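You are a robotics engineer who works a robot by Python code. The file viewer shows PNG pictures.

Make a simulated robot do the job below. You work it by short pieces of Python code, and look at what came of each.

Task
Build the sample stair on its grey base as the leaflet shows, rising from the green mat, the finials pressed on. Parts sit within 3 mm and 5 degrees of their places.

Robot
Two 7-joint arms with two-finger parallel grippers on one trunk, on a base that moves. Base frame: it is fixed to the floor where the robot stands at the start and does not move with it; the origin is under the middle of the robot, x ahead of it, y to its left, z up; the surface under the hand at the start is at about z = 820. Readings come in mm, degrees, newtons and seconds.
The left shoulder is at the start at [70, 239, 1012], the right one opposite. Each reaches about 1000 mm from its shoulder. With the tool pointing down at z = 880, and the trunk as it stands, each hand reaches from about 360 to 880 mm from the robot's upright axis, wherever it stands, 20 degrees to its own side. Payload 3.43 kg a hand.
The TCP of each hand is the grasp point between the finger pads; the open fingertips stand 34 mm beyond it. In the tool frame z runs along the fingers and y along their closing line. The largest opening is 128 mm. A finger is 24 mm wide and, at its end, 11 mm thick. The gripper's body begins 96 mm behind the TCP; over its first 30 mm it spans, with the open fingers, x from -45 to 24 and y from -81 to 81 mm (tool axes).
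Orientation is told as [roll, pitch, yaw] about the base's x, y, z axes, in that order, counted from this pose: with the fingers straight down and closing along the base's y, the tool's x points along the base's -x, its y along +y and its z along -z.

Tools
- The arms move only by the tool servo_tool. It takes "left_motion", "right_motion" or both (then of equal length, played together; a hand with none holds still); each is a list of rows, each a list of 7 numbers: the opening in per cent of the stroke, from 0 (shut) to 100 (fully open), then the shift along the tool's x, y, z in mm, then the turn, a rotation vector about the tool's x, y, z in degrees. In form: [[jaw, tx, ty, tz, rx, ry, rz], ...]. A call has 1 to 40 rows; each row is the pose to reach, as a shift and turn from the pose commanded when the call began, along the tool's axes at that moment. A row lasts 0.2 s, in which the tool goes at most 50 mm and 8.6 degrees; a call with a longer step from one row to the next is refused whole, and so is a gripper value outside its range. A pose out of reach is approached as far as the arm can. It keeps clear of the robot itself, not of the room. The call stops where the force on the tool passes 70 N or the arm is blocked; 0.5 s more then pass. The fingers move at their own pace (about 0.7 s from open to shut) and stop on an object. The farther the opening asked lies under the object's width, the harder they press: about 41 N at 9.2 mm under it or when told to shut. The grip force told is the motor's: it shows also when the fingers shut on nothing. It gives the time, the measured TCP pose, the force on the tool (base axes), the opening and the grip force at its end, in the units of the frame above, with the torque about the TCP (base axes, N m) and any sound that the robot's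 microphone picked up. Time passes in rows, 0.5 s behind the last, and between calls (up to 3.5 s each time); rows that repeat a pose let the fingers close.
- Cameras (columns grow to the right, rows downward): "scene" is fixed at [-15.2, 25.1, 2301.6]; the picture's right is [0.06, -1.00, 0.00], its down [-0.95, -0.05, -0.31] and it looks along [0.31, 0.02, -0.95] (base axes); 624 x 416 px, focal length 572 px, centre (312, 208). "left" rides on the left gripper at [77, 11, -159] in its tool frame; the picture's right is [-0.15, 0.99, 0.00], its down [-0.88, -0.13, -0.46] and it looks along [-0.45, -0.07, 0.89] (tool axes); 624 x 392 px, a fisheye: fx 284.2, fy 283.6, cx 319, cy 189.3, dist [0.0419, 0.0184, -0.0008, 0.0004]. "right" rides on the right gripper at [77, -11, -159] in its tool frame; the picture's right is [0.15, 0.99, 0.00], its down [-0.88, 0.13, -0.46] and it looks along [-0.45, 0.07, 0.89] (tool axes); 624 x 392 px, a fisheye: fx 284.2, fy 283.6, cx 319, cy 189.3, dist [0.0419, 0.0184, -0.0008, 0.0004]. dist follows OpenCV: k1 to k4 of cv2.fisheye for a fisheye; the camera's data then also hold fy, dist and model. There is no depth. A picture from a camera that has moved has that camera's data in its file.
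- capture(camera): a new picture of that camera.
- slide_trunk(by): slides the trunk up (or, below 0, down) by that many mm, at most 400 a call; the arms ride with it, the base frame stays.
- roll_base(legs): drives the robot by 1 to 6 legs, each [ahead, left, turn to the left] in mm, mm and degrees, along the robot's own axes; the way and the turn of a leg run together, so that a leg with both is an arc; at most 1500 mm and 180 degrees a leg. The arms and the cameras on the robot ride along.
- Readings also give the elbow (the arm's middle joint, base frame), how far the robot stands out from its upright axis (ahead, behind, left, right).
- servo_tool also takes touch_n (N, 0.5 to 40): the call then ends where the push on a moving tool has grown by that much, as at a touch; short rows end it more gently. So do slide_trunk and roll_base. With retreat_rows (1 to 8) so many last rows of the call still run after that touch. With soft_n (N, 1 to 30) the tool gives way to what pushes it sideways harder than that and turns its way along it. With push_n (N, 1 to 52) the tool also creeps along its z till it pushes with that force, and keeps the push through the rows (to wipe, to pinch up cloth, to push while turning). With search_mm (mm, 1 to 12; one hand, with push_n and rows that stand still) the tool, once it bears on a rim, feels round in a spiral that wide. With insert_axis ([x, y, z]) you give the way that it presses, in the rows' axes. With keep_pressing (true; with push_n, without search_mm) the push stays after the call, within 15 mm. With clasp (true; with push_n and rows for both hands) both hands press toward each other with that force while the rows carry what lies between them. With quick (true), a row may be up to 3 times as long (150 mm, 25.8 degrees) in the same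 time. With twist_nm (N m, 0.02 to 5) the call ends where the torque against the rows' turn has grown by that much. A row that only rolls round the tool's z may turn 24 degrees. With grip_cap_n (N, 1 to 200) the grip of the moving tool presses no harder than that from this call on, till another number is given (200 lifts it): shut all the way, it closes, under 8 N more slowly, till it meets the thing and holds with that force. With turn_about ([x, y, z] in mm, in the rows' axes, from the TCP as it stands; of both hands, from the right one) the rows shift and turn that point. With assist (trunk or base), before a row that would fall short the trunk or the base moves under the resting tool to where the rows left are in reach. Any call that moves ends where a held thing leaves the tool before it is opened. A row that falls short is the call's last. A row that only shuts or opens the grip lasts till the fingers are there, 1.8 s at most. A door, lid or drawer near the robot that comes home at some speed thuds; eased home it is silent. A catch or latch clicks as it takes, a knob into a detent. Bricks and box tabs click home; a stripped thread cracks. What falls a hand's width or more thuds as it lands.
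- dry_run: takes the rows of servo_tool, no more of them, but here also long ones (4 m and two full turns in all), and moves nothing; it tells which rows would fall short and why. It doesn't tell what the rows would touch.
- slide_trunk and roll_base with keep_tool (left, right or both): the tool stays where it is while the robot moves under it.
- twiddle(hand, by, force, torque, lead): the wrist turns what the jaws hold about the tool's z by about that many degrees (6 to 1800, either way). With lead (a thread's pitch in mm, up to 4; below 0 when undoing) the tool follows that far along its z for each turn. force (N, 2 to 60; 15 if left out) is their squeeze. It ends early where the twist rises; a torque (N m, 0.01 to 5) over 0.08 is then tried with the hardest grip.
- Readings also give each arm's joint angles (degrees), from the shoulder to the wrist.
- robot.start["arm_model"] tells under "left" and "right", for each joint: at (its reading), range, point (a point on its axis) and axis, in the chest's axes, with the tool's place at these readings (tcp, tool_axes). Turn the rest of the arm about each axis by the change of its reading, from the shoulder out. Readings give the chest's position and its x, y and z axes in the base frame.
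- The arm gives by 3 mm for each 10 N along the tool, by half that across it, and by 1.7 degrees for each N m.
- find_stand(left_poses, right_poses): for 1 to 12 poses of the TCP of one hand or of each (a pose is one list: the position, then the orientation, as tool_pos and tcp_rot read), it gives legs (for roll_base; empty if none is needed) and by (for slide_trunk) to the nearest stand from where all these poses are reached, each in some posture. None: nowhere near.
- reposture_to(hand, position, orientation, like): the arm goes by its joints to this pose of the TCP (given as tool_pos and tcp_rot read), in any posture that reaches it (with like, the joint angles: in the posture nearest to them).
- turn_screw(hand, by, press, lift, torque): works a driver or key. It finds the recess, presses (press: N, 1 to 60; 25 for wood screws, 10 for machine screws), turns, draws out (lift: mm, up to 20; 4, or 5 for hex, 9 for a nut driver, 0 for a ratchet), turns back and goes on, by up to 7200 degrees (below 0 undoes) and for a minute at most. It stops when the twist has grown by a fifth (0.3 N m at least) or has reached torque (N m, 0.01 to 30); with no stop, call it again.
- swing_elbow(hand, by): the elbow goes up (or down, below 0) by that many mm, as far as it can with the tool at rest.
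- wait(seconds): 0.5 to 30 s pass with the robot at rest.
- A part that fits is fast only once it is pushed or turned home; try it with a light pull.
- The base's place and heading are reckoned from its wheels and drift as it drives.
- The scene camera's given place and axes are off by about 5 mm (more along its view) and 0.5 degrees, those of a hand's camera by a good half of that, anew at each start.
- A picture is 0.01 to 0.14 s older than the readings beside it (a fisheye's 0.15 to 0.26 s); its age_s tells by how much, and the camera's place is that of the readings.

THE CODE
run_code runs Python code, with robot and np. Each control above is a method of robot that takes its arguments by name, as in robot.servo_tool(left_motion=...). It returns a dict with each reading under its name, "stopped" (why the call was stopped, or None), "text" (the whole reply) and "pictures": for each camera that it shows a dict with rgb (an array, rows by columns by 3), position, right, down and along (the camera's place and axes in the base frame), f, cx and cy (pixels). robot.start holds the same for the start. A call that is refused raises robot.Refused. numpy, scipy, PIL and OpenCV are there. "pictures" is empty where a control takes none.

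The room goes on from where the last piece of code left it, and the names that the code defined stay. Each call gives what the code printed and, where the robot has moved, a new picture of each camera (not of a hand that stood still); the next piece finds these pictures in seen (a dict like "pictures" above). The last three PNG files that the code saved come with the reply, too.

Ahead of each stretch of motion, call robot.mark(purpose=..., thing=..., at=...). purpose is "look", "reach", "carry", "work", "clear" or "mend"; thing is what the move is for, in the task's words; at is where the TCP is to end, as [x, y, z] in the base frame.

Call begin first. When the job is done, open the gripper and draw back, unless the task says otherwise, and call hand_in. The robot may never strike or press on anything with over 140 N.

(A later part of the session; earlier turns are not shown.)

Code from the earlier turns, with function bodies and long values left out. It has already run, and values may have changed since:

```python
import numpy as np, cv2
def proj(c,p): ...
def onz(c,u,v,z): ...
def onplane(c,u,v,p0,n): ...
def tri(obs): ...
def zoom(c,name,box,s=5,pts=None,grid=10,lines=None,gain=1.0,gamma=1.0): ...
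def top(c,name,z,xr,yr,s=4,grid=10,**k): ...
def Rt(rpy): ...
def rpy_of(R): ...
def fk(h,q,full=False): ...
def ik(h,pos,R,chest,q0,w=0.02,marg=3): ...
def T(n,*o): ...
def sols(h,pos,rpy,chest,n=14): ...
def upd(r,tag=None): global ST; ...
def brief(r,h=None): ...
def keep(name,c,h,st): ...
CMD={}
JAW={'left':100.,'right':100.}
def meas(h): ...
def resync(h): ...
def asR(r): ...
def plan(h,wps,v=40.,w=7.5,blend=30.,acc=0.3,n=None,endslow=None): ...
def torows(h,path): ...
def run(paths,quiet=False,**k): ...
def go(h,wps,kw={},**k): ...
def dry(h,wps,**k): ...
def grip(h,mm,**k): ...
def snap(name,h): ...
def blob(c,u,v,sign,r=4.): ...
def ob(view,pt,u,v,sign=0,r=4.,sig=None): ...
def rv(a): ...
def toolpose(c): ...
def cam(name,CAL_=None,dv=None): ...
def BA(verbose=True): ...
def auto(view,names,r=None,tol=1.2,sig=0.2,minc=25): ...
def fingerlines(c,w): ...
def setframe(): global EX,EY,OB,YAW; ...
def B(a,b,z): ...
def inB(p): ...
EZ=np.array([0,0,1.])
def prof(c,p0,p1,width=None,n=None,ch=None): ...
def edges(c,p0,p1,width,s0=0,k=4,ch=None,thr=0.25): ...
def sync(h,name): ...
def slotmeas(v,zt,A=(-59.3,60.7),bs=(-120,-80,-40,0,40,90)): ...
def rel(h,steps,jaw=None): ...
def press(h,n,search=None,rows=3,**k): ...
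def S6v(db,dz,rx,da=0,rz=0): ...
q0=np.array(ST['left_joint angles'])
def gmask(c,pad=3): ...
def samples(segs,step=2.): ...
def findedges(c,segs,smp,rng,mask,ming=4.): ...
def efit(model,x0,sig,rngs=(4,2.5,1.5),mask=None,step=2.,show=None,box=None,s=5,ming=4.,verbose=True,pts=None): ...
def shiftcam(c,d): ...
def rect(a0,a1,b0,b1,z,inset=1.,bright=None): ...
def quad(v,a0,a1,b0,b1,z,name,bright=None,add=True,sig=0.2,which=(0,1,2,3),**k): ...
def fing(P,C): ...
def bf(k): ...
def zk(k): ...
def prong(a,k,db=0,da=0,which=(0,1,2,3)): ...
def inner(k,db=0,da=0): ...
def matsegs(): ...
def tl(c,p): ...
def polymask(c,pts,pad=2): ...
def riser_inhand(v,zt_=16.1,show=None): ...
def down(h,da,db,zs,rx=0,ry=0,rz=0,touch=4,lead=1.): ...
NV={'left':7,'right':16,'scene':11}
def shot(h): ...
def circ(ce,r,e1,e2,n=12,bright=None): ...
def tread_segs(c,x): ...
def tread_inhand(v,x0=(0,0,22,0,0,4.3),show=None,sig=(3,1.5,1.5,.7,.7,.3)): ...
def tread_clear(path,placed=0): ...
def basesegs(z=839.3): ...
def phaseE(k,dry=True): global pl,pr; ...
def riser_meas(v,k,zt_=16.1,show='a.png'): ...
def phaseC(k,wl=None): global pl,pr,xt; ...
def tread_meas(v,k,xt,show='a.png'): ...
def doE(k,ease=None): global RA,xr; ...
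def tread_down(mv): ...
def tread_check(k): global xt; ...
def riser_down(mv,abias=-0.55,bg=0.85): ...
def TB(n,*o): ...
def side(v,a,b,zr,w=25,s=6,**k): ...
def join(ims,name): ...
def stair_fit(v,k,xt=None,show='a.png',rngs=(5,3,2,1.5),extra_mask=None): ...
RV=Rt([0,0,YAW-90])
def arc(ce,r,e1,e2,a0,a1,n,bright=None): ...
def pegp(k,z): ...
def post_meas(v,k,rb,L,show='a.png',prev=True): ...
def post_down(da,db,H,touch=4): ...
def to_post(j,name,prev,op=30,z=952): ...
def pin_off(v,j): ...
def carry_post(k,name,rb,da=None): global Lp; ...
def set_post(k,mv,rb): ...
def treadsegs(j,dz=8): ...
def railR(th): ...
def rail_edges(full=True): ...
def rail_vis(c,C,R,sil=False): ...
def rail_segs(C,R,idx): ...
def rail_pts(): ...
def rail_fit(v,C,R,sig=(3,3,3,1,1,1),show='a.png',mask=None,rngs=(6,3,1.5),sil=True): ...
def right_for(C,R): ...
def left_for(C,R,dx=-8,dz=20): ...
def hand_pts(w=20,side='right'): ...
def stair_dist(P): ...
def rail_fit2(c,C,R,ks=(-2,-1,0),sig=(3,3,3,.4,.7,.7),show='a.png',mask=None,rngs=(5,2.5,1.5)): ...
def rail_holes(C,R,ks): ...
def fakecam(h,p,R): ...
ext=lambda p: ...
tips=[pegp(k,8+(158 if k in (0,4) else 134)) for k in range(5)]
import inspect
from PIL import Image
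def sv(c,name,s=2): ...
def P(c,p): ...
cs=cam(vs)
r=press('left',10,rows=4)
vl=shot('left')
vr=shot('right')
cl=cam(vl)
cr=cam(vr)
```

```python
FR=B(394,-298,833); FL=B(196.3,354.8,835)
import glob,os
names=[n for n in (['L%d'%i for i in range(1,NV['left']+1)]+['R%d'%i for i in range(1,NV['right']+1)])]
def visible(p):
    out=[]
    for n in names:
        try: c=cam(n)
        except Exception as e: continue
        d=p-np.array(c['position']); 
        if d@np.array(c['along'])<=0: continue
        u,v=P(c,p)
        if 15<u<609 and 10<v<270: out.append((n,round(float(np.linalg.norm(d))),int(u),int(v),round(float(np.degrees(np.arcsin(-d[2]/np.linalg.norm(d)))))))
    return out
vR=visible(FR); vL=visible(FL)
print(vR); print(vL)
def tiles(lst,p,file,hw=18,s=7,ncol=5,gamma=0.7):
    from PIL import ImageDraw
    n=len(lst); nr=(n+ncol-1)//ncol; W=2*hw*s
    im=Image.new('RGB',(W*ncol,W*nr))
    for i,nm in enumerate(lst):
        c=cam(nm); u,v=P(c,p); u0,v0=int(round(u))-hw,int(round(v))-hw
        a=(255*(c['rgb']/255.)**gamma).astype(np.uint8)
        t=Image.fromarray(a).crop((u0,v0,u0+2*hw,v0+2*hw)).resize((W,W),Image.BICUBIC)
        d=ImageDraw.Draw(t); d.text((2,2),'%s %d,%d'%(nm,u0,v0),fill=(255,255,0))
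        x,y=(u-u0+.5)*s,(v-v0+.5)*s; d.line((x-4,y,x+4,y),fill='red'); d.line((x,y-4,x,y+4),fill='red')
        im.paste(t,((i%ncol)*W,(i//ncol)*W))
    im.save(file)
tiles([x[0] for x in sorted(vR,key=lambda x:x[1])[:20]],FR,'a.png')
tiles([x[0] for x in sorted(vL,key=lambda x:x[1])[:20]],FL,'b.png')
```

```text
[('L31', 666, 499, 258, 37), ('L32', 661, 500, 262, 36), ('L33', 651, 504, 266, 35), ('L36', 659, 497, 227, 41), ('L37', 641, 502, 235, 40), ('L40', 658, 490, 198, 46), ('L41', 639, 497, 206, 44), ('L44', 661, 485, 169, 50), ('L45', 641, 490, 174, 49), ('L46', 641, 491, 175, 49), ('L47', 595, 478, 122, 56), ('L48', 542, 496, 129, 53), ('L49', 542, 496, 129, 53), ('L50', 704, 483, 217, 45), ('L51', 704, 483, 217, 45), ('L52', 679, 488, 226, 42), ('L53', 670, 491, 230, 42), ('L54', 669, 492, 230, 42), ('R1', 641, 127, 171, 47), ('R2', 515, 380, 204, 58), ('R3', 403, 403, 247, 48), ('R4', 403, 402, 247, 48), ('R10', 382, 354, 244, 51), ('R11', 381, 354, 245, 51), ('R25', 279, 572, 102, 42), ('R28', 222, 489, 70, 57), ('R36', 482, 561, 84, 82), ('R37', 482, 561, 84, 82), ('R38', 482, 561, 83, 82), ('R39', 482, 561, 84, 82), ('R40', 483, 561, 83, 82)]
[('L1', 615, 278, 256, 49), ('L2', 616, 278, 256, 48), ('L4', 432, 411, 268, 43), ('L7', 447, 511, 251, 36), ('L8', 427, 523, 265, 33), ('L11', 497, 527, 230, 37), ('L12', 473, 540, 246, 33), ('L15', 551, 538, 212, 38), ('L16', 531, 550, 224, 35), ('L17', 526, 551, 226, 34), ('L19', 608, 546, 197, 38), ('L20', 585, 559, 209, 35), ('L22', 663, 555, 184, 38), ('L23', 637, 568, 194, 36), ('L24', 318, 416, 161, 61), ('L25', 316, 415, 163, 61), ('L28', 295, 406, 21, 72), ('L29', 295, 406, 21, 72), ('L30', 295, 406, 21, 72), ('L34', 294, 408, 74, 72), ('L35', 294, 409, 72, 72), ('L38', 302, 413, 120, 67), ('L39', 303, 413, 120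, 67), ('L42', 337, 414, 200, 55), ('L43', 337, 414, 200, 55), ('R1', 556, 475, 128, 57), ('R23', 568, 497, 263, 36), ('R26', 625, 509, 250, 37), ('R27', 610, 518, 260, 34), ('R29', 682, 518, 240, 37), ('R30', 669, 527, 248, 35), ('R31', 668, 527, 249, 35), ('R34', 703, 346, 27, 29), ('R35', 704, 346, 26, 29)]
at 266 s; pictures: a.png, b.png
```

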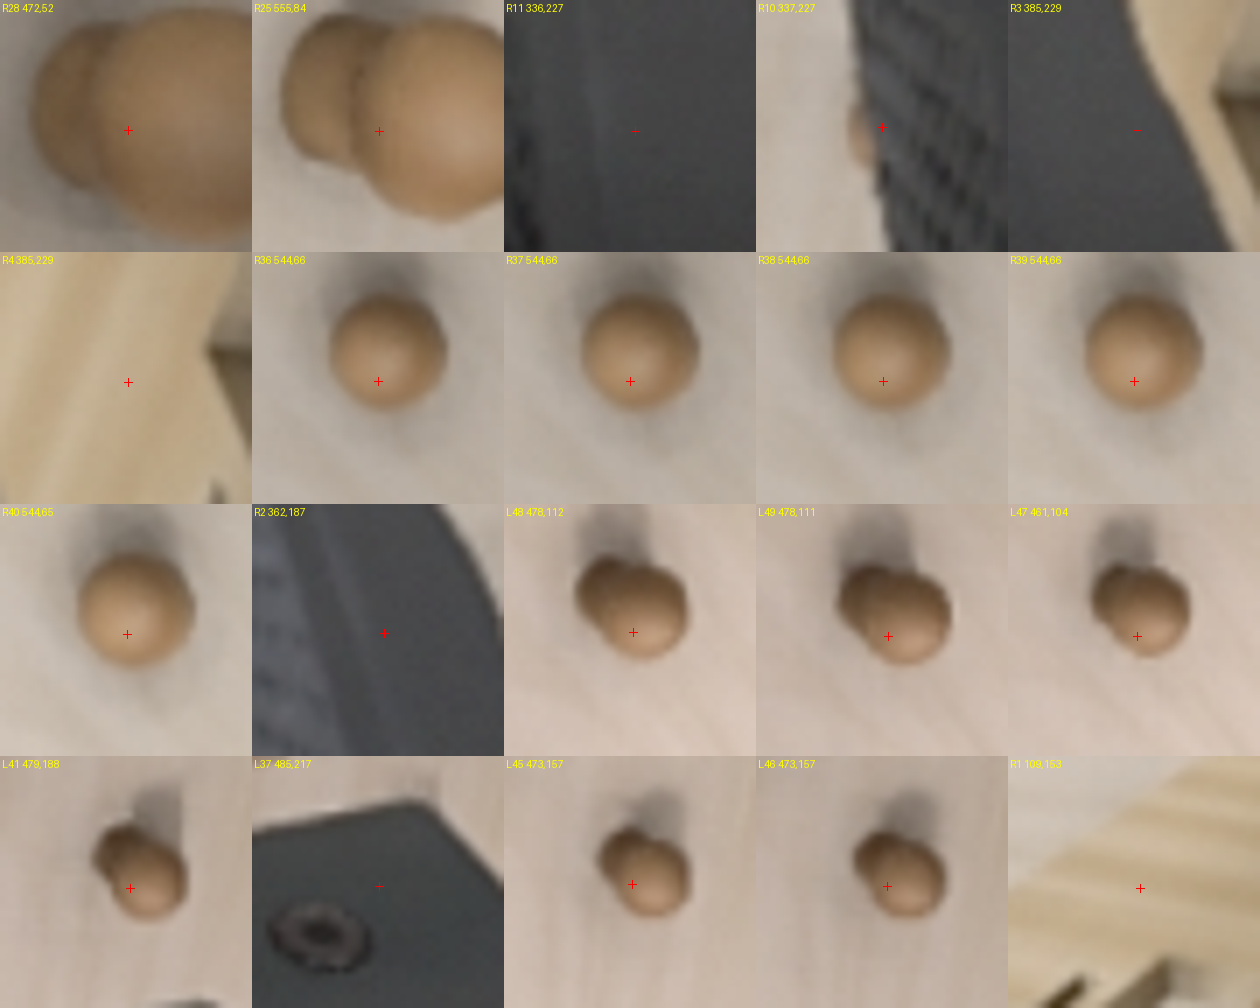

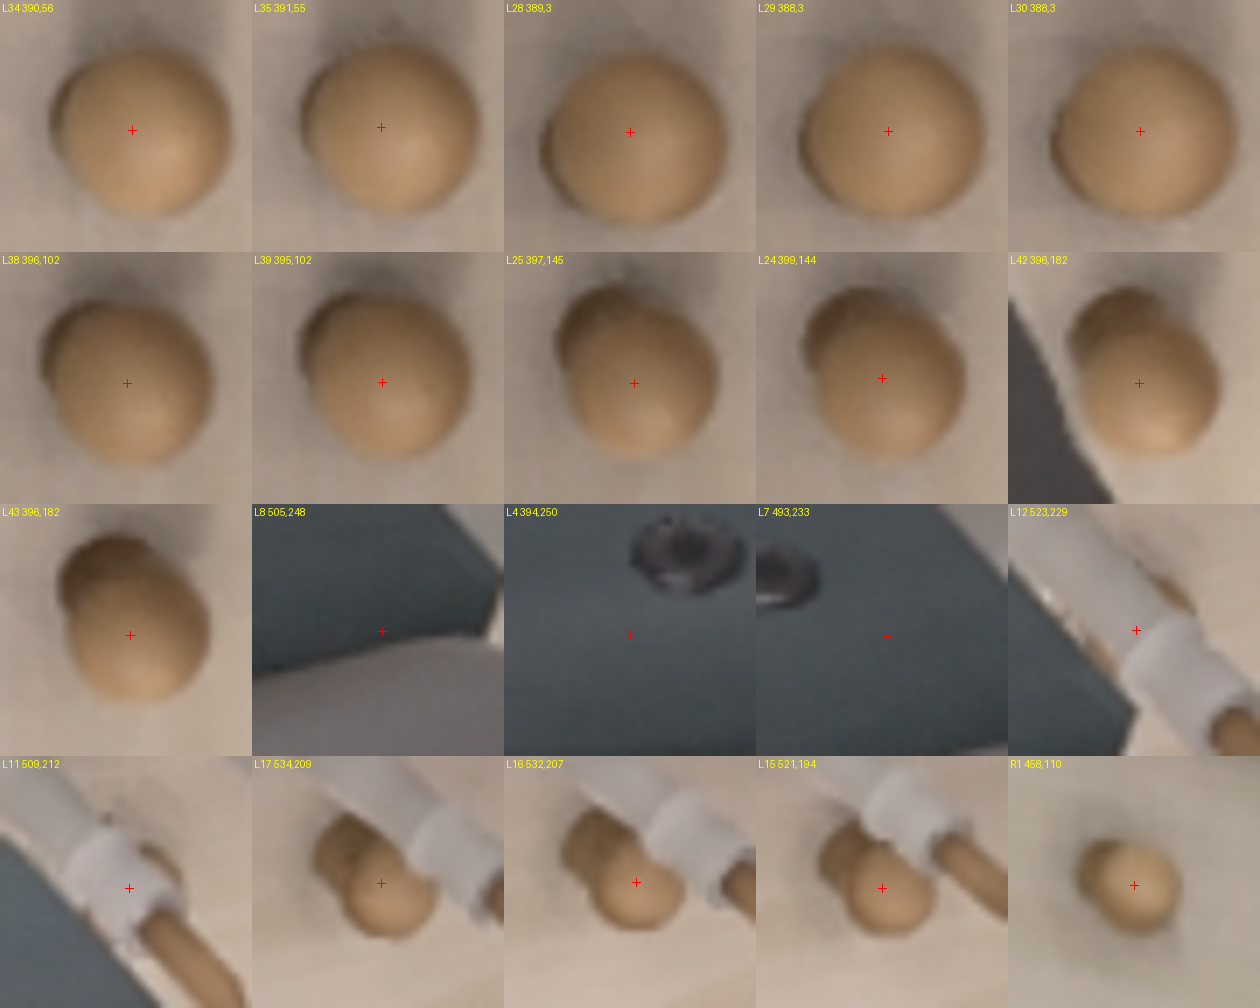

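```python
import cv2
from scipy.ndimage import map_coordinates, gaussian_filter
from scipy.optimize import least_squares
def ray(c,u,v):
    p=np.array(onz(c,u,v,c['position'][2]-100.)); d=p-np.array(c['position']); return d/np.linalg.norm(d)
def outline(c,p,rmm=(5,26),n=48):
    a=c['rgb'].astype(float)
    # colour index: (R-B)/(R+B)
    I=gaussian_filter((a[...,0]-a[...,2])/(a[...,0]+a[...,2]+1),0.5)
    o=np.array(c['position']); d=p-o; D=np.linalg.norm(d); d/=D
    e1=np.cross(d,EZ); e1/=np.linalg.norm(e1); e2=np.cross(d,e1)
    pts=[]
    rs=np.arange(rmm[0],rmm[1],0.1)
    for t in np.linspace(0,2*np.pi,n,endpoint=False):
        e=np.cos(t)*e1+np.sin(t)*e2
        q0,q1=P(c,p+e*rs[0]),P(c,p+e*rs[-1])
        uv=q0+(q1-q0)*np.linspace(0,1,len(rs))[:,None]
        s=map_coordinates(I,[uv[:,1],uv[:,0]],order=1,mode='nearest')
        hi=np.median(s[:15]); lo=np.median(s[-20:]); th=(hi+lo)/2
        k=np.where(s<th)[0]
        if len(k) and hi-lo>0.05: 
            # refine on luminance gradient
            L=map_coordinates(a.mean(2),[uv[:,1],uv[:,0]],order=1,mode='nearest'); g=np.abs(np.gradient(gaussian_filter(L,3)))
            i0=k[0]; w=slice(max(i0-15,0),i0+15); j=w.start+np.argmax(g[w])
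            pts.append(uv[j] if g[j]>0.5 else uv[i0])
    return np.array(pts)
def fin_res(o,rays,ctr,rb,rn,hb):
    v=ctr-o; t=rays@v; ds=np.linalg.norm(v-rays*t[:,None],axis=1)-rb
    zs=np.linspace(ctr[2]-hb,ctr[2],25); best=np.full(len(rays),1e9)
    for z in zs:
        t=(z-o[2])/rays[:,2]; q=o+rays*t[:,None]; dd=q[:,:2]-ctr[:2]; rr=np.linalg.norm(dd,axis=1)
        nh=dd/rr[:,None]; hz=rays[:,:2]; 
        sc=np.abs(rays[:,2])/np.sqrt(rays[:,2]**2+(nh*hz).sum(1)**2)
        best=np.minimum(best,(rr-rn)*sc)
    return np.minimum(ds,best)
def fin_fit(views,p0,fix=None,file='a.png'):
    from PIL import ImageDraw
    D=[]
    for nm in views:
        c=cam(nm); pts=outline(c,p0); D.append((c,pts,np.array([ray(c,*q) for q in pts])))
    def res(x):
        out=[]
        for i,(c,pts,rays) in enumerate(D):
            off=x[6+3*i:9+3*i]
            out.append(fin_res(np.array(c['position'])+off,rays,x[:3],*x[3:6])/0.3); out.append(off/1.0*3)
        return np.concatenate(out)
    x=least_squares(res,np.r_[p0,12,9,18,np.zeros(3*len(D))],loss='soft_l1').x
    print('ctr',inB(x[:3]),x[:3],'rb,rn,hb',x[3:6],'base z',x[2]-x[5]); print(x[6:].reshape(-1,3).round(1).tolist())
    hw=30;s=6;W=2*hw*s; im=Image.new('RGB',(W*3,W*((len(D)+2)//3)))
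    for i,(c,pts,rays) in enumerate(D):
        u,v=P(c,x[:3]); u0,v0=int(u)-hw,int(v)-hw
        t=Image.fromarray((255*(c['rgb']/255.)**.7).astype(np.uint8)).crop((u0,v0,u0+2*hw,v0+2*hw)).resize((W,W),Image.BICUBIC); d=ImageDraw.Draw(t)
        for q in pts: d.point(((q[0]-u0+.5)*s,(q[1]-v0+.5)*s),fill='red')
        off=x[6+3*i:9+3*i]
        d.line([tuple((P(c,x[:3]-off+np.array([x[4]*np.cos(a),x[4]*np.sin(a),-x[5]]))-[u0-.5,v0-.5])*s) for a in np.linspace(0,6.3,40)],fill='lime')
        im.paste(t,((i%3)*W,(i//3)*W))
    im.save(file); return x
xR=fin_fit(['R28','R25','R40','L48','L41','L45'],B(400,-296,838),file='a.png')
xL=fin_fit(['L34','L28','L38','L24','L42','R1'],B(197,354.5,837),file='b.png')
```

```text
Traceback (most recent call last):
  File "code115", line 5, in ray
    p=np.array(onz(c,u,v,c['position'][2]-100.)); d=p-np.array(c['position']); return d/np.linalg.norm(d)
               ~~~^^^^^^^^^^^^^^^^^^^^^^^^^^^^^
  File "code115", line 5, in ray
    p=np.array(onz(c,u,v,c['position'][2]-100.)); d=p-np.array(c['position']); return d/np.linalg.norm(d)
               ~~~^^^^^^^^^^^^^^^^^^^^^^^^^^^^^
  File "code115", line 5, in ray
    p=np.array(onz(c,u,v,c['position'][2]-100.)); d=p-np.array(c['position']); return d/np.linalg.norm(d)
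               ~~~^^^^^^^^^^^^^^^^^^^^^^^^^^^^^
RecursionError: maximum recursion depth exceeded
at 266 s; pictures: none, as the robot has not moved
```

```python
import dis
dis.dis(onz)
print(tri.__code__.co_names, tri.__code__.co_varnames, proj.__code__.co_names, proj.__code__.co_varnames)
import types
for n,f in list(globals().items()):
    if isinstance(f,types.FunctionType) and f.__module__==onz.__module__:
        nm=set(f.__code__.co_names)
        for k in f.__code__.co_consts:
            if isinstance(k,types.CodeType): nm|=set(k.co_names)
        hit=nm&{'ray','P','outline','visible','tiles','sv','names','FR','FL'}
        if hit: print(n,hit)
```

```text
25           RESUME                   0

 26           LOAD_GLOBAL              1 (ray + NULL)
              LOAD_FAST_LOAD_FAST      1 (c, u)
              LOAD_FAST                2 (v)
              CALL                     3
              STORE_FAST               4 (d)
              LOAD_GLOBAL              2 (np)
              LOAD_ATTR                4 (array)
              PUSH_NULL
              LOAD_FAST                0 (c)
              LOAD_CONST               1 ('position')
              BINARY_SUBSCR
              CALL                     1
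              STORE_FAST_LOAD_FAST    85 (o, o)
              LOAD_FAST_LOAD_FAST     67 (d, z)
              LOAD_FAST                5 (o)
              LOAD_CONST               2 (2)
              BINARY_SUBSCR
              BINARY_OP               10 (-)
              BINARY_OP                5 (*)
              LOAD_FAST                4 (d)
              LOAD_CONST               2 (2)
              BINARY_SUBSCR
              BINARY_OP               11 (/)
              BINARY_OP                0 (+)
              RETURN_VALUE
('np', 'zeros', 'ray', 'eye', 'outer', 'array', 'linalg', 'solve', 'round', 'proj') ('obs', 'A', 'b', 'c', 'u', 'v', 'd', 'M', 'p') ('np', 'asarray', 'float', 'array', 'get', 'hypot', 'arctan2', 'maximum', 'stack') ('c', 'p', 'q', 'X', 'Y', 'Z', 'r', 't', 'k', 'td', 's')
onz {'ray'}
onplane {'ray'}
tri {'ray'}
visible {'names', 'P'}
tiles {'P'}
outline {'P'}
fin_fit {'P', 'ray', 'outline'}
at 266 s; pictures: none, as the robot has not moved
```

```python
def ray(c,u,v):
    f=c['f']; fy=c.get('fy') or f
    x,y=(u-c['cx'])/f,(v-c['cy'])/fy
    if c.get('dist') is not None and len(c.get('dist')):
        k=c['dist']; td=np.hypot(x,y); t=td
        for _ in range(20): t=td/(1+k[0]*t**2+k[1]*t**4+k[2]*t**6+k[3]*t**8)
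        s=np.sin(t)/max(td,1e-12); d=np.array([x*s,y*s,np.cos(t)])
    else: d=np.array([x,y,1.])
    d=d[0]*np.array(c['right'])+d[1]*np.array(c['down'])+d[2]*np.array(c['along'])
    return d/np.linalg.norm(d)
for c_ in (cr,cl,cs):
    print(P(c_,onz(c_,500,100,830)))
xR=fin_fit(['R28','R25','R40','L48','L41','L45'],B(400,-296,838),file='a.png')
xL=fin_fit(['L34','L28','L38','L24','L42','R1'],B(197,354.5,837),file='b.png')
```

```text
[500. 100.]
[500. 100.]
[499.99 100.01]
ctr [ 398.46 -294.55  836.91] [ 733.56 -305.42  836.91] rb,rn,hb [12.01  9.4  18.22] base z 818.6902809362902
[[-0.9, 0.8, -0.1], [-0.2, -0.5, -0.5], [0.4, 0.7, -0.1], [0.0, -1.1, 1.1], [0.4, -0.5, 0.4], [-0.0, 0.5, -0.1]]
ctr [196.9  354.77 836.99] [548.46 348.78 836.99] rb,rn,hb [12.16  9.69 16.89] base z 820.0975049718179
[[-0.5, 0.1, -1.1], [0.2, 1.6, 0.0], [0.3, -0.0, 0.1], [0.1, -0.2, 0.1], [-0.2, -0.1, 0.1], [0.0, -0.1, -0.0]]
at 266 s; pictures: a.png, b.png
```

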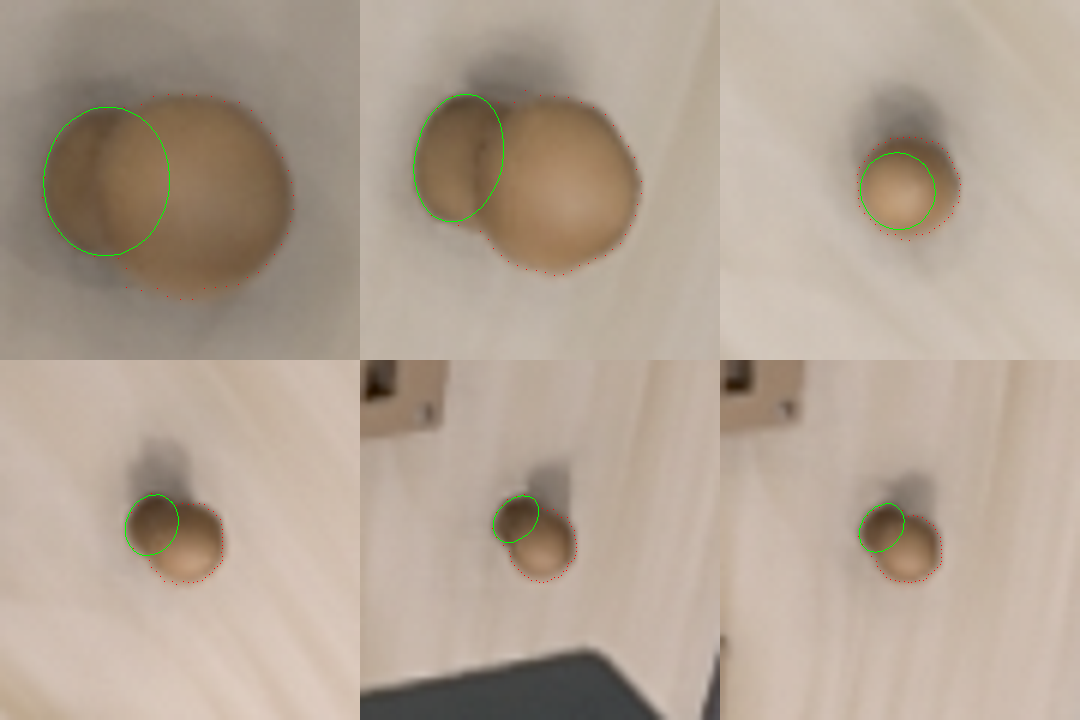

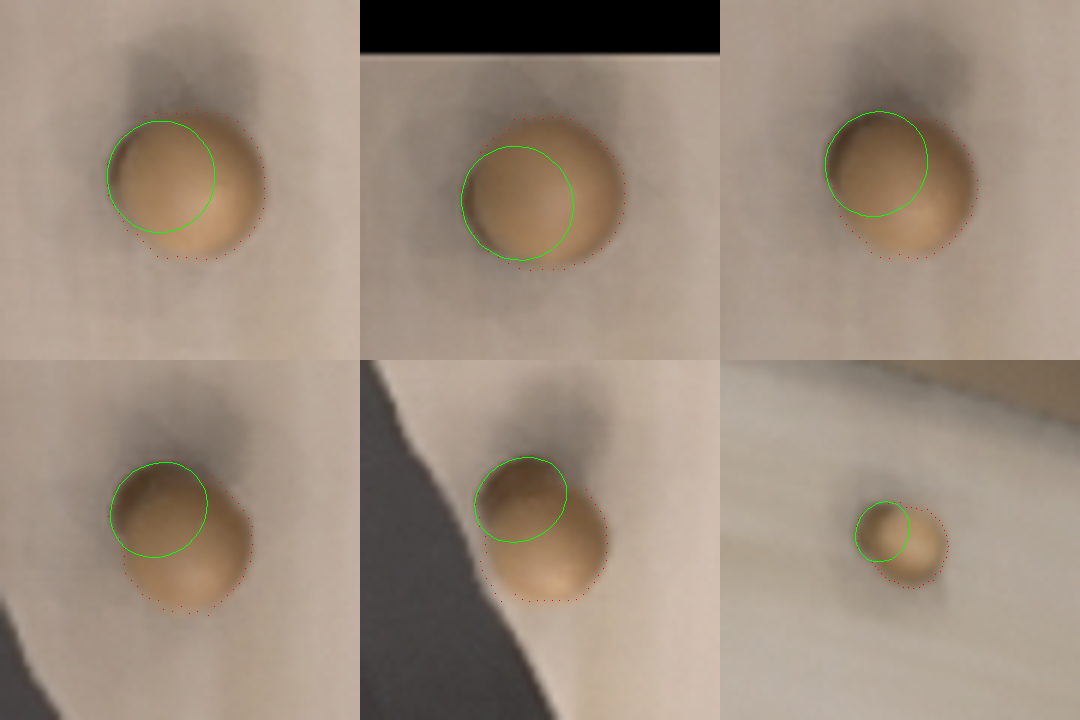

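```python
print(visible(np.array([680,240,870.])))
zoom(cam('S1'),'a.png',(145,30,330,180),s=6) if True else None
```

```text
[('L22', 649, 510, 256, 36), ('L24', 403, 520, 237, 37), ('L25', 400, 519, 239, 37), ('L28', 342, 540, 124, 46), ('L29', 342, 540, 124, 46), ('L30', 342, 540, 124, 46), ('L34', 356, 531, 169, 43), ('L35', 356, 532, 168, 43), ('L38', 378, 526, 205, 40), ('L39', 377, 526, 205, 40), ('L42', 429, 511, 265, 34), ('L43', 429, 510, 265, 34), ('R1', 510, 408, 193, 57)]
at 266 s; pictures: a.png
```

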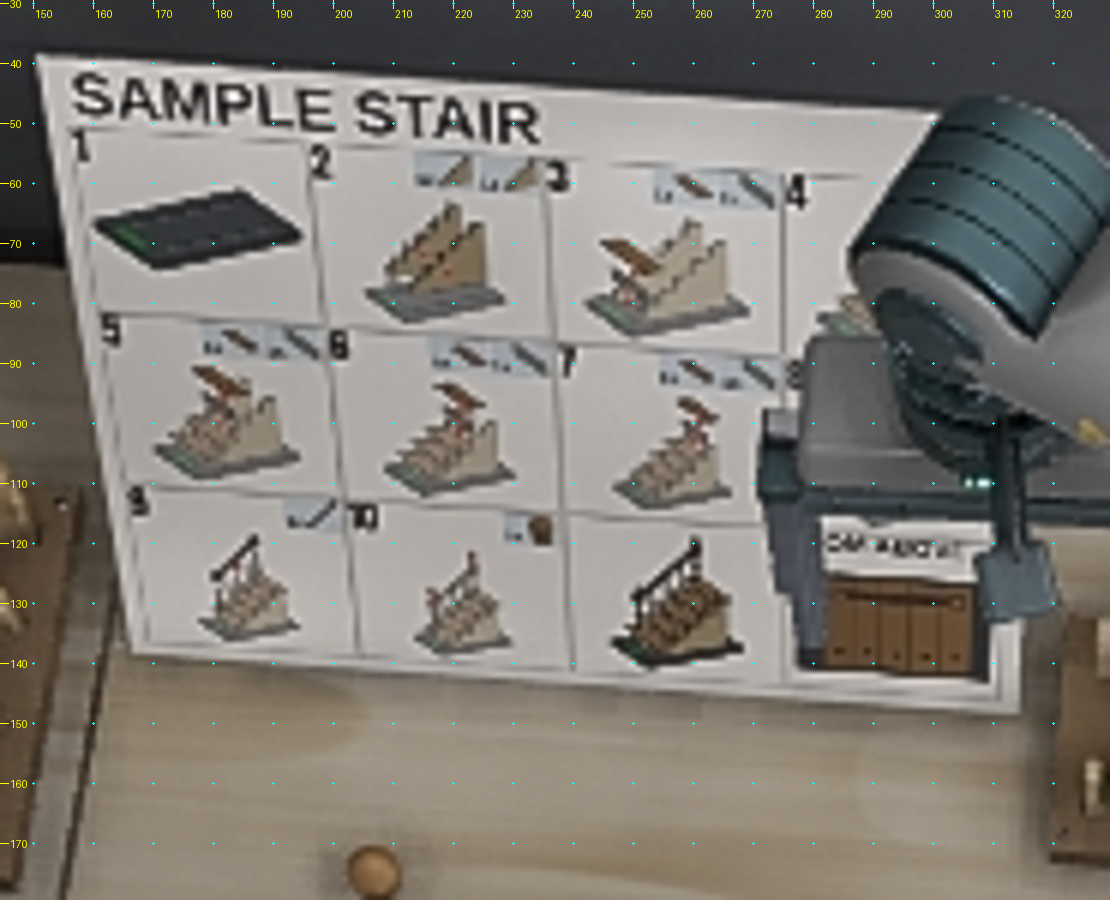

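```python
c=cam('L34')
im=Image.fromarray(c['rgb']).crop((430,0,624,290)).rotate(90,expand=True); im=im.resize((im.width*4,im.height*4),Image.BICUBIC); im.save('a.png')
print(CMD, JAW)
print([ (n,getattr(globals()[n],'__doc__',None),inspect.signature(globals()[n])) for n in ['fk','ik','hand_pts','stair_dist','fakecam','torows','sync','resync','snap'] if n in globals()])
print(robot.start.keys())
print({k:r[k] for k in r if k not in('pictures','text')})
```

```text
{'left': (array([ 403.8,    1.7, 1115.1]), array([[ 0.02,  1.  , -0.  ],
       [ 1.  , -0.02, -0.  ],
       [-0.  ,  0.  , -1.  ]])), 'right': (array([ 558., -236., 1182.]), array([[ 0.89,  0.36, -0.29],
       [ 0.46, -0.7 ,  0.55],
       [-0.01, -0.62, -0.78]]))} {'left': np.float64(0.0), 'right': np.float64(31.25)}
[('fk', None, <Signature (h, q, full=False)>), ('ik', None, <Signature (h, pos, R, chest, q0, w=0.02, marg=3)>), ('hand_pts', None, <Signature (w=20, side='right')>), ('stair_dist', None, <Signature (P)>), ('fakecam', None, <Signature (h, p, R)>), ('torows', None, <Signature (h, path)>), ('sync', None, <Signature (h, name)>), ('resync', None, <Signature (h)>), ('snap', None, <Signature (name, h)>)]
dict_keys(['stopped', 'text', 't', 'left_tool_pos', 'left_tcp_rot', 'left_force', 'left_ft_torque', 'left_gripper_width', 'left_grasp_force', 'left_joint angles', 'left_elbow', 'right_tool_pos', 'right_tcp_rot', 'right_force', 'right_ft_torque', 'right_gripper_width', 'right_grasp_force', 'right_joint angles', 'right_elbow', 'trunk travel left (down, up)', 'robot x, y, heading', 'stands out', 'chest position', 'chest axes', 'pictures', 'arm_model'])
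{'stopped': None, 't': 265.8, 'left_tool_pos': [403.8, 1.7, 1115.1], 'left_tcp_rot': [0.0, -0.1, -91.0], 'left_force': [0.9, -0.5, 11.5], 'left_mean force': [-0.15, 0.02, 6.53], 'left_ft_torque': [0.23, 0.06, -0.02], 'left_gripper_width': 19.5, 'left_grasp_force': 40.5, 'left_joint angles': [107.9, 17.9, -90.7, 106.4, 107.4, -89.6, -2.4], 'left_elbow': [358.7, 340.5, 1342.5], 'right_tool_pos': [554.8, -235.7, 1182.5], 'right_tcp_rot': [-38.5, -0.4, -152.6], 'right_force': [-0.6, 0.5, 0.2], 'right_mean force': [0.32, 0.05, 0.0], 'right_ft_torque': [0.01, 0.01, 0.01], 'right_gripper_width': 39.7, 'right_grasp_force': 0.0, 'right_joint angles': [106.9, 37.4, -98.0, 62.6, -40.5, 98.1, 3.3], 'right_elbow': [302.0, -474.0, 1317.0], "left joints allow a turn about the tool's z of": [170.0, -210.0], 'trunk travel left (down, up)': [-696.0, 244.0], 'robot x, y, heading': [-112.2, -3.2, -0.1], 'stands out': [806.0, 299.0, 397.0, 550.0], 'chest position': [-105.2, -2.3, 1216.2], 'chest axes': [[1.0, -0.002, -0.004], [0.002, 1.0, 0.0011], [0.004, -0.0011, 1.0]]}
at 266 s; pictures: a.png
```

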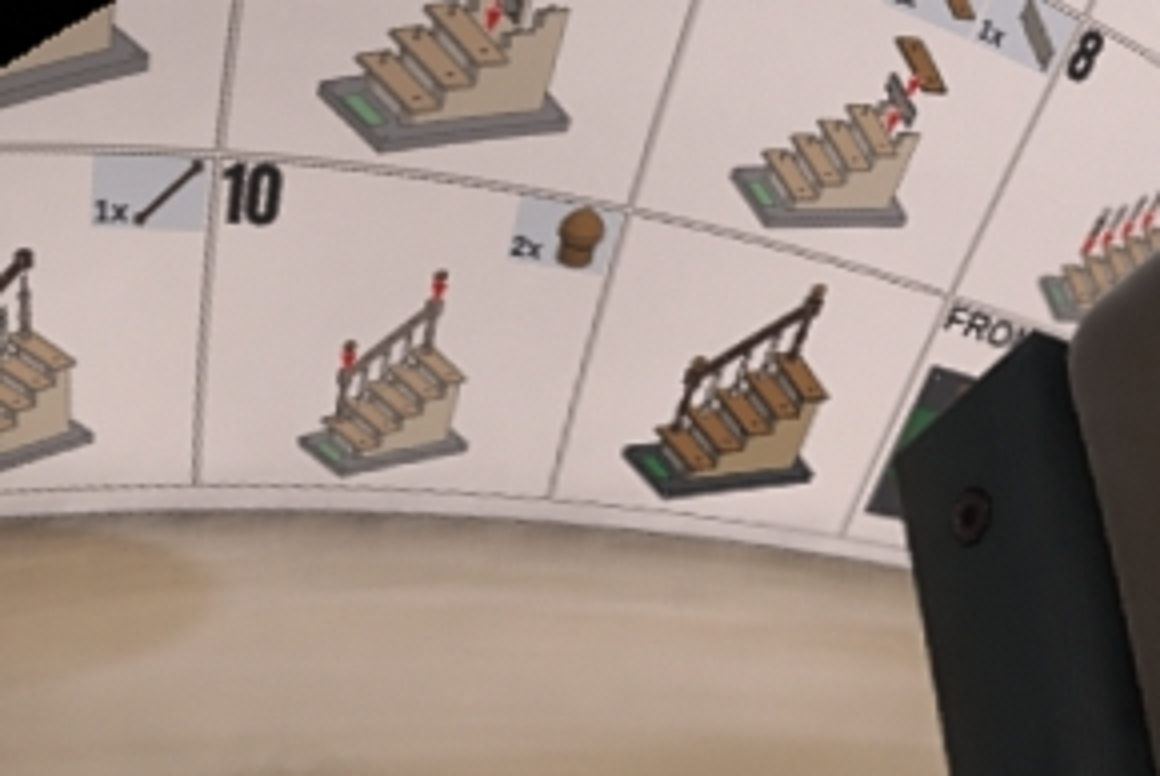

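```python
c1=cam('S1')
bl,br=onz(c1,166.5,138,822),onz(c1,314.3,148.5,822); Wd=np.linalg.norm(bl-br); print(bl,br,Wd)
for z in (950,1000,1020,1050,1100):
    a_,b_=onz(c1,151,39,z),onz(c1,320,50,z); print(z,a_,np.linalg.norm(a_-b_))
FRc=xR[:3].copy(); FLc=xL[:3].copy()
def Rr(yaw,tilt,head=0.):
    ax=np.array([-np.sin(np.radians(head)),np.cos(np.radians(head)),0.])
    return rv(ax*-tilt)@Rt([0,0,yaw])
for tilt in (8,12,16,20):
    R_=Rr(-180-5,tilt,-5); pg=FRc-R_[:,2]*23.5
    path=plan('right',[(pg+EZ*40,R_,44),(pg,R_,44)])
    d=robot.dry_run(right_motion=torows('right',path)); print(tilt,R_[:,2],pg,len(path),d['text'][:400])
```

```text
[659.97 479.13 822.  ] [648.63  57.68 822.  ] 421.60016116354063
950 [897.94 522.13 950.  ] 468.11439464306324
1000 [ 864.22  503.82 1000.  ] 450.8124240861434
1020 [ 850.73  496.5  1020.  ] 443.89163586337526
1050 [ 830.49  485.52 1050.  ] 433.51045352922335
1100 [ 796.77  467.22 1100.  ] 416.20848297230344
8 [ 0.14 -0.01 -0.99] [ 730.3  -305.14  860.18] 12 every row is in reach
12 [ 0.21 -0.02 -0.98] [ 728.69 -305.    859.89] 12 every row is in reach
16 [ 0.27 -0.02 -0.96] [ 727.11 -304.86  859.5 ] 12 every row is in reach
20 [ 0.34 -0.03 -0.94] [ 725.55 -304.72  858.99] 12 every row is in reach
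at 266 s; pictures: scene
```

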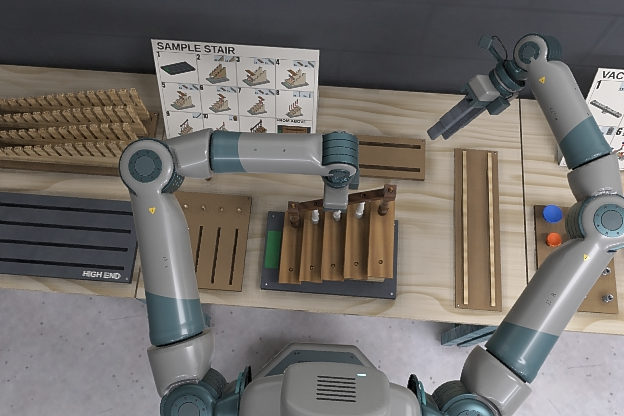

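```python
am=robot.start['arm_model']['right']
print([ (j['range']) for j in (am['joints'] if 'joints' in am else am) ] if True else '')
chest=np.array(r['chest position']); q0=np.array(r['right_joint angles'])
for yaw in (-181.4,-160,-140):
  for tilt in (0,4,8,12):
    hd=yaw+180
    R_=Rr(yaw,tilt,hd); pg=FRc-R_[:,2]*23.5
    pp=B(61,-109.15,1183+18)-R_[:,2]*23.5
    path=plan('right',[(pg+EZ*40,R_,44),(pg,R_,44),(pg+EZ*60,R_,44),(pp+np.array([100,-60,50]),R_,44),(pp+EZ*50,R_,44),(pp,R_,44)],v=48)
    d=robot.dry_run(right_motion=torows('right',path))
    try:
        s1=ik('right',pg,R_,chest,q0); s2=ik('right',pp,R_,chest,q0)
    except Exception as e: s1=s2=e
    print(yaw,tilt,len(path),d['text'][:200],'\n  ',s1,'\n  ',s2)
```

```text
Traceback (most recent call last):
  File "code121", line 2, in <module>
    print([ (j['range']) for j in (am['joints'] if 'joints' in am else am) ] if True else '')
             ~^^^^^^^^^
TypeError: string indices must be integers, not 'str'
at 266 s; pictures: none, as the robot has not moved
```

```python
print({k:(v if k in('range','at') else '') for k,v in am.items()} if 'range' in am else {k:(v.get('range') if isinstance(v,dict) else v) for k,v in am.items()})
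chest=np.array(r['chest position']); q0=np.array(r['right_joint angles'])
for yaw in (-181.4,-160,-140):
  for tilt in (0,4,8,12):
    hd=yaw+180
    R_=Rr(yaw,tilt,hd); pg=FRc-R_[:,2]*23.5
    pp=B(61,-109.15,1183+18)-R_[:,2]*23.5
    path=plan('right',[(pg+EZ*40,R_,44),(pg,R_,44),(pg+EZ*60,R_,44),(pp+np.array([100,-60,50]),R_,44),(pp+EZ*50,R_,44),(pp,R_,44)],v=48)
    d=robot.dry_run(right_motion=torows('right',path))
    try:
        s1=ik('right',pg,R_,chest,q0); s2=ik('right',pp,R_,chest,q0)
    except Exception as e: s1=s2=e
    print(yaw,tilt,len(path),d['text'][:200],'\n  ',s1,'\n  ',s2)
```

```text
{'at': [121.69, -11.9, -88.23, 25.79, -70.81, 115.08, -137.47], 'range': [[-66.0, 170.0], [-23.0, 147.0], [-147.0, 147.0], [2.0, 144.0], [-164.0, 164.0], [-115.0, 115.0], [-172.0, 172.0]], 'point': '', 'axis': '', 'slides': '', 'tcp': '', 'tool_axes': ''}
-181.4 0 24 right hand would fall short: row 8, 9, 10 (row 8: the arm is stretched; short by 18.0 mm and 2.0 degrees; another posture of the arm reaches the last pose; with assist the robot looks for a place from 
   (array([  82.64,    8.53, -113.05,    9.92,  -67.61,   77.42,    2.07]), np.float64(12.247616519751661)) 
   (array([ 132.33,   27.92, -108.66,  105.57,  -53.51,   84.46,   70.89]), np.float64(0.011734000024106194))
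-181.4 4 24 every row is in reach 
   (array([  84.59,   11.69, -118.42,   18.31,  -63.8 ,   72.22,    6.16]), np.float64(0.047652519169698794)) 
   (array([ 132.53,   28.83, -107.18,  108.71,  -57.28,   83.26,   74.02]), np.float64(0.012705013372578856))
-181.4 8 24 every row is in reach 
   (array([  87.94,   18.62, -118.75,   35.91,  -68.99,   64.12,   16.25]), np.float64(0.005570836268335696)) 
   (array([ 132.36,   29.71, -105.38,  111.84,  -61.32,   82.59,   77.43]), np.float64(0.01369571501762936))
-181.4 12 24 every row is in reach 
   (array([  89.46,   22.49, -118.87,   45.6 ,  -74.13,   58.38,   23.  ]), np.float64(0.007743830996853988)) 
   (array([ 131.79,   30.52, -103.24,  114.97,  -65.58,   82.5 ,   81.05]), np.float64(0.014681841545558431))
-160 0 24 right hand would fall short: row 8, 9, 10, 23 (row 8: the arm is stretched; short by 24.0 mm and 2.0 degrees; another posture of the arm reaches the last pose; with assist the robot looks for a place  
   (array([  82.55,    8.59, -111.61,    9.96,  -69.05,   77.54,  -19.26]), np.float64(12.250820290438341)) 
   (array([ 128.58,   28.87, -103.41,  105.57,  -56.06,   87.94,   51.96]), np.float64(0.009603452683787445))
-160 4 24 every row is in reach 
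   (array([  83.59,   10.63, -116.93,   14.15,  -62.85,   73.61,  -18.23]), np.float64(0.1337583266343896)) 
   (array([ 128.61,   30.52, -101.94,  108.86,  -59.27,   85.93,   54.36]), np.float64(0.010515428257171368))
-160 8 24 every row is in reach 
   (array([  86.83,   19.03, -115.82,   33.58,  -67.6 ,   65.24,   -8.4 ]), np.float64(0.010601695487013306)) 
   (array([ 128.35,   32.15, -100.27,  112.16,  -62.74,   84.24,   56.97]), np.float64(0.0114642967600697))
-160 12 24 every row is in reach 
   (array([  87.92,   23.51, -115.14,   43.01,  -71.01,   59.39,   -3.43]), np.float64(0.004511695097176525)) 
   (array([127.77,  33.73, -98.37, 115.46, -66.47,  82.94,  59.76]), np.float64(0.012442091494243827))
-140 0 24 right hand would fall short: row 8, 9, 10 (row 8: the arm is stretched; short by 30.0 mm and 3.0 degrees; another posture of the arm reaches the last pose; with assist the robot looks for a place from 
   (array([  82.46,    8.58, -110.64,    9.87,  -70.  ,   77.65,  -39.27]), np.float64(12.251858752182581)) 
   (array([125.54,  29.4 , -99.2 , 105.57, -57.95,  90.76,  33.78]), np.float64(0.007720980759065149))
-140 4 24 every row is in reach 
   (array([  82.61,    9.56, -113.82,   10.21,  -63.98,   75.32,  -40.78]), np.float64(2.5249714710066726)) 
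   (array([125.36,  31.56, -97.82, 108.6 , -60.31,  88.17,  35.3 ]), np.float64(0.008491079257330227))
-140 8 24 every row is in reach 
   (array([  85.3 ,   17.54, -113.45,   27.43,  -65.18,   68.24,  -33.34]), np.float64(0.02610304399227245)) 
   (array([124.98,  33.72, -96.36, 111.63, -62.87,  85.71,  36.9 ]), np.float64(0.009295553697861196))
-140 12 24 every row is in reach 
   (array([  86.01,   22.4 , -111.69,   36.5 ,  -67.02,   63.07,  -29.96]), np.float64(0.011919847444463713)) 
   (array([124.38,  35.86, -94.79, 114.66, -65.63,  83.39,  38.6 ]), np.float64(0.010135913315726225))
at 266 s; pictures: scene
```

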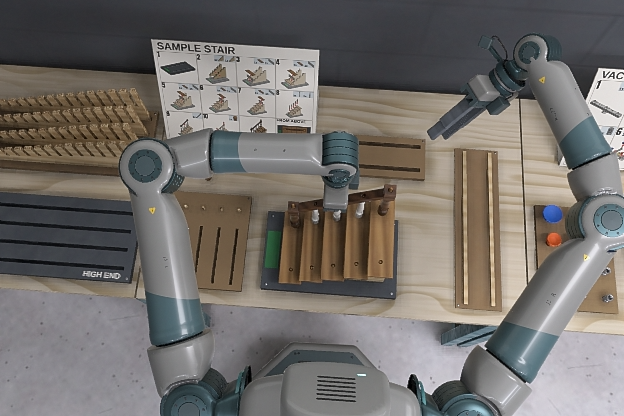

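```python
RF=Rr(-181.45,10,-1.45)
pgR=FRc-RF[:,2]*23.5; pgL=FLc+EZ*23.5
p0=CMD['left'][0]
robot.mark(purpose='clear',thing='handrail',at=[float(x) for x in p0+EZ*35])
wl=[(p0+EZ*38+EY*8,RV,44),(B(64,75,1158),RV,44),(B(150,260,1070),RV,44),(pgL+EZ*75,RV,44),(pgL+EZ*2,RV,44)]
wr=[(pgR+np.array([-25,10,110]),RF,44),(pgR+EZ*50,RF,44),(pgR+EZ*2,RF,44)]
Rl0=CMD['left'][1]
oldJ=JAW['left']; JAW['left']=44/1.28
pl=plan('left',wl,v=44); JAW['left']=oldJ
pr=plan('right',wr,v=44,n=len(pl))
print(len(pl),len(pr))
for j,p,R_ in pl: print(round(j*1.28),inB(p).round(0),end='; ')
print()
for j,p,R_ in pr: print(round(j*1.28),inB(p).round(0),end='; ')
d=robot.dry_run(left_motion=torows('left',pl),right_motion=torows('right',pr)); print(d['text'][:400])
```

```text
15 15
44 [  61.    8. 1132.]; 44 [  62.   27. 1151.]; 44 [  65.   67. 1155.]; 44 [  78.  106. 1143.]; 44 [  95.  142. 1126.]; 44 [ 112.  179. 1109.]; 44 [ 129.  215. 1091.]; 44 [ 146.  251. 1072.]; 44 [ 159.  279. 1043.]; 44 [ 171.  303. 1009.]; 44 [183. 327. 975.]; 44 [194. 348. 939.]; 44 [197. 355. 902.]; 44 [197. 355. 876.]; 44 [197. 355. 862.]; 
40 [ 227. -232. 1173.]; 40 [ 240. -237. 1156.]; 41 [ 255. -242. 1133.]; 41 [ 271. -248. 1110.]; 42 [ 287. -254. 1088.]; 42 [ 303. -260. 1065.]; 43 [ 318. -266. 1043.]; 43 [ 334. -272. 1020.]; 43 [ 350. -278.  997.]; 44 [ 365. -284.  974.]; 44 [ 379. -289.  947.]; 44 [ 389. -293.  918.]; 44 [ 394. -294.  890.]; 44 [ 394. -295.  872.]; 44 [ 394. -295.  862.]; every row is in reach
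at 266 s; pictures: scene
```

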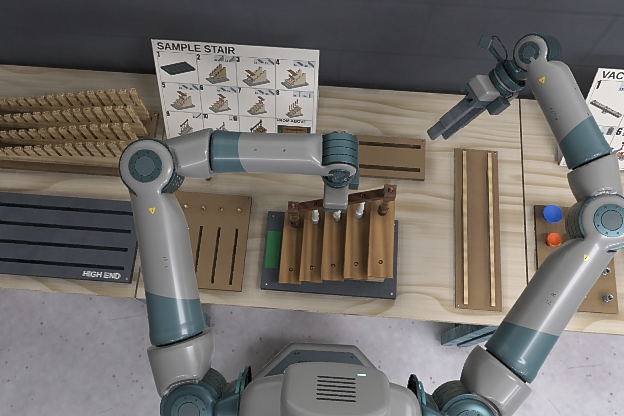

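```python
r=grip('left',44)
print(r['left_gripper_width'],r['left_force'],r['stopped'])
if r['left_gripper_width']>38:
    robot.mark(purpose='reach',thing='finials',at=[float(x) for x in pgL])
    r=run({'left':pl,'right':pr})
    vl=shot('left'); vr=shot('right'); cl=cam(vl); cr=cam(vr)
    zoom(cl,'a.png',(260,110,390,230),s=7,pts=[FLc,FLc-18*EZ],gamma=0.7)
    zoom(cr,'b.png',(250,110,380,230),s=7,pts=[FRc,FRc-18*EZ],gamma=0.7)
```

```text
left t 267.2 pos [403.8, 1.7, 1115.6] rot [0.0, -0.2, -91.0] F [0.6, 0.9, -0.1] M [-0.02, 0.0, 0.02] w 44.3 g 0.0 
   q [107.9, 17.9, -90.6, 106.5, 107.5, -89.7, -2.4] elb [358.7, 340.5, 1342.5] stopped None
   TEXT ["left joints allow a turn about the tool's z of: [170.0, -220.0]"]
44.3 [0.6, 0.9, -0.1] None
left t 271.4 pos [547.1, 350.1, 858.0] rot [0.0, -0.2, -91.4] F [0.4, 0.7, 1.0] M [0.05, -0.03, -0.01] w 44.3 g 0.2 
   q [84.1, 47.5, -99.4, 86.4, 86.8, -75.7, -51.7] elb [272.6, 534.3, 1179.0] stopped None
right t 271.4 pos [728.2, -304.1, 862.6] rot [-0.1, 9.8, 178.4] F [0.2, -1.0, 0.5] M [0.01, 0.0, 0.0] w 43.8 g 0.1 
   q [88.7, 22.2, -115.3, 43.0, -75.1, 62.4, 21.1] elb [367.4, -376.0, 1192.9] stopped None
   TEXT ["left joints allow a turn about the tool's z of: [120.0, -220.0]", "right joints allow a turn about the tool's z of: [160.0, -190.0]"]
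at 271 s; pictures: scene, right, left, a.png, b.png
```

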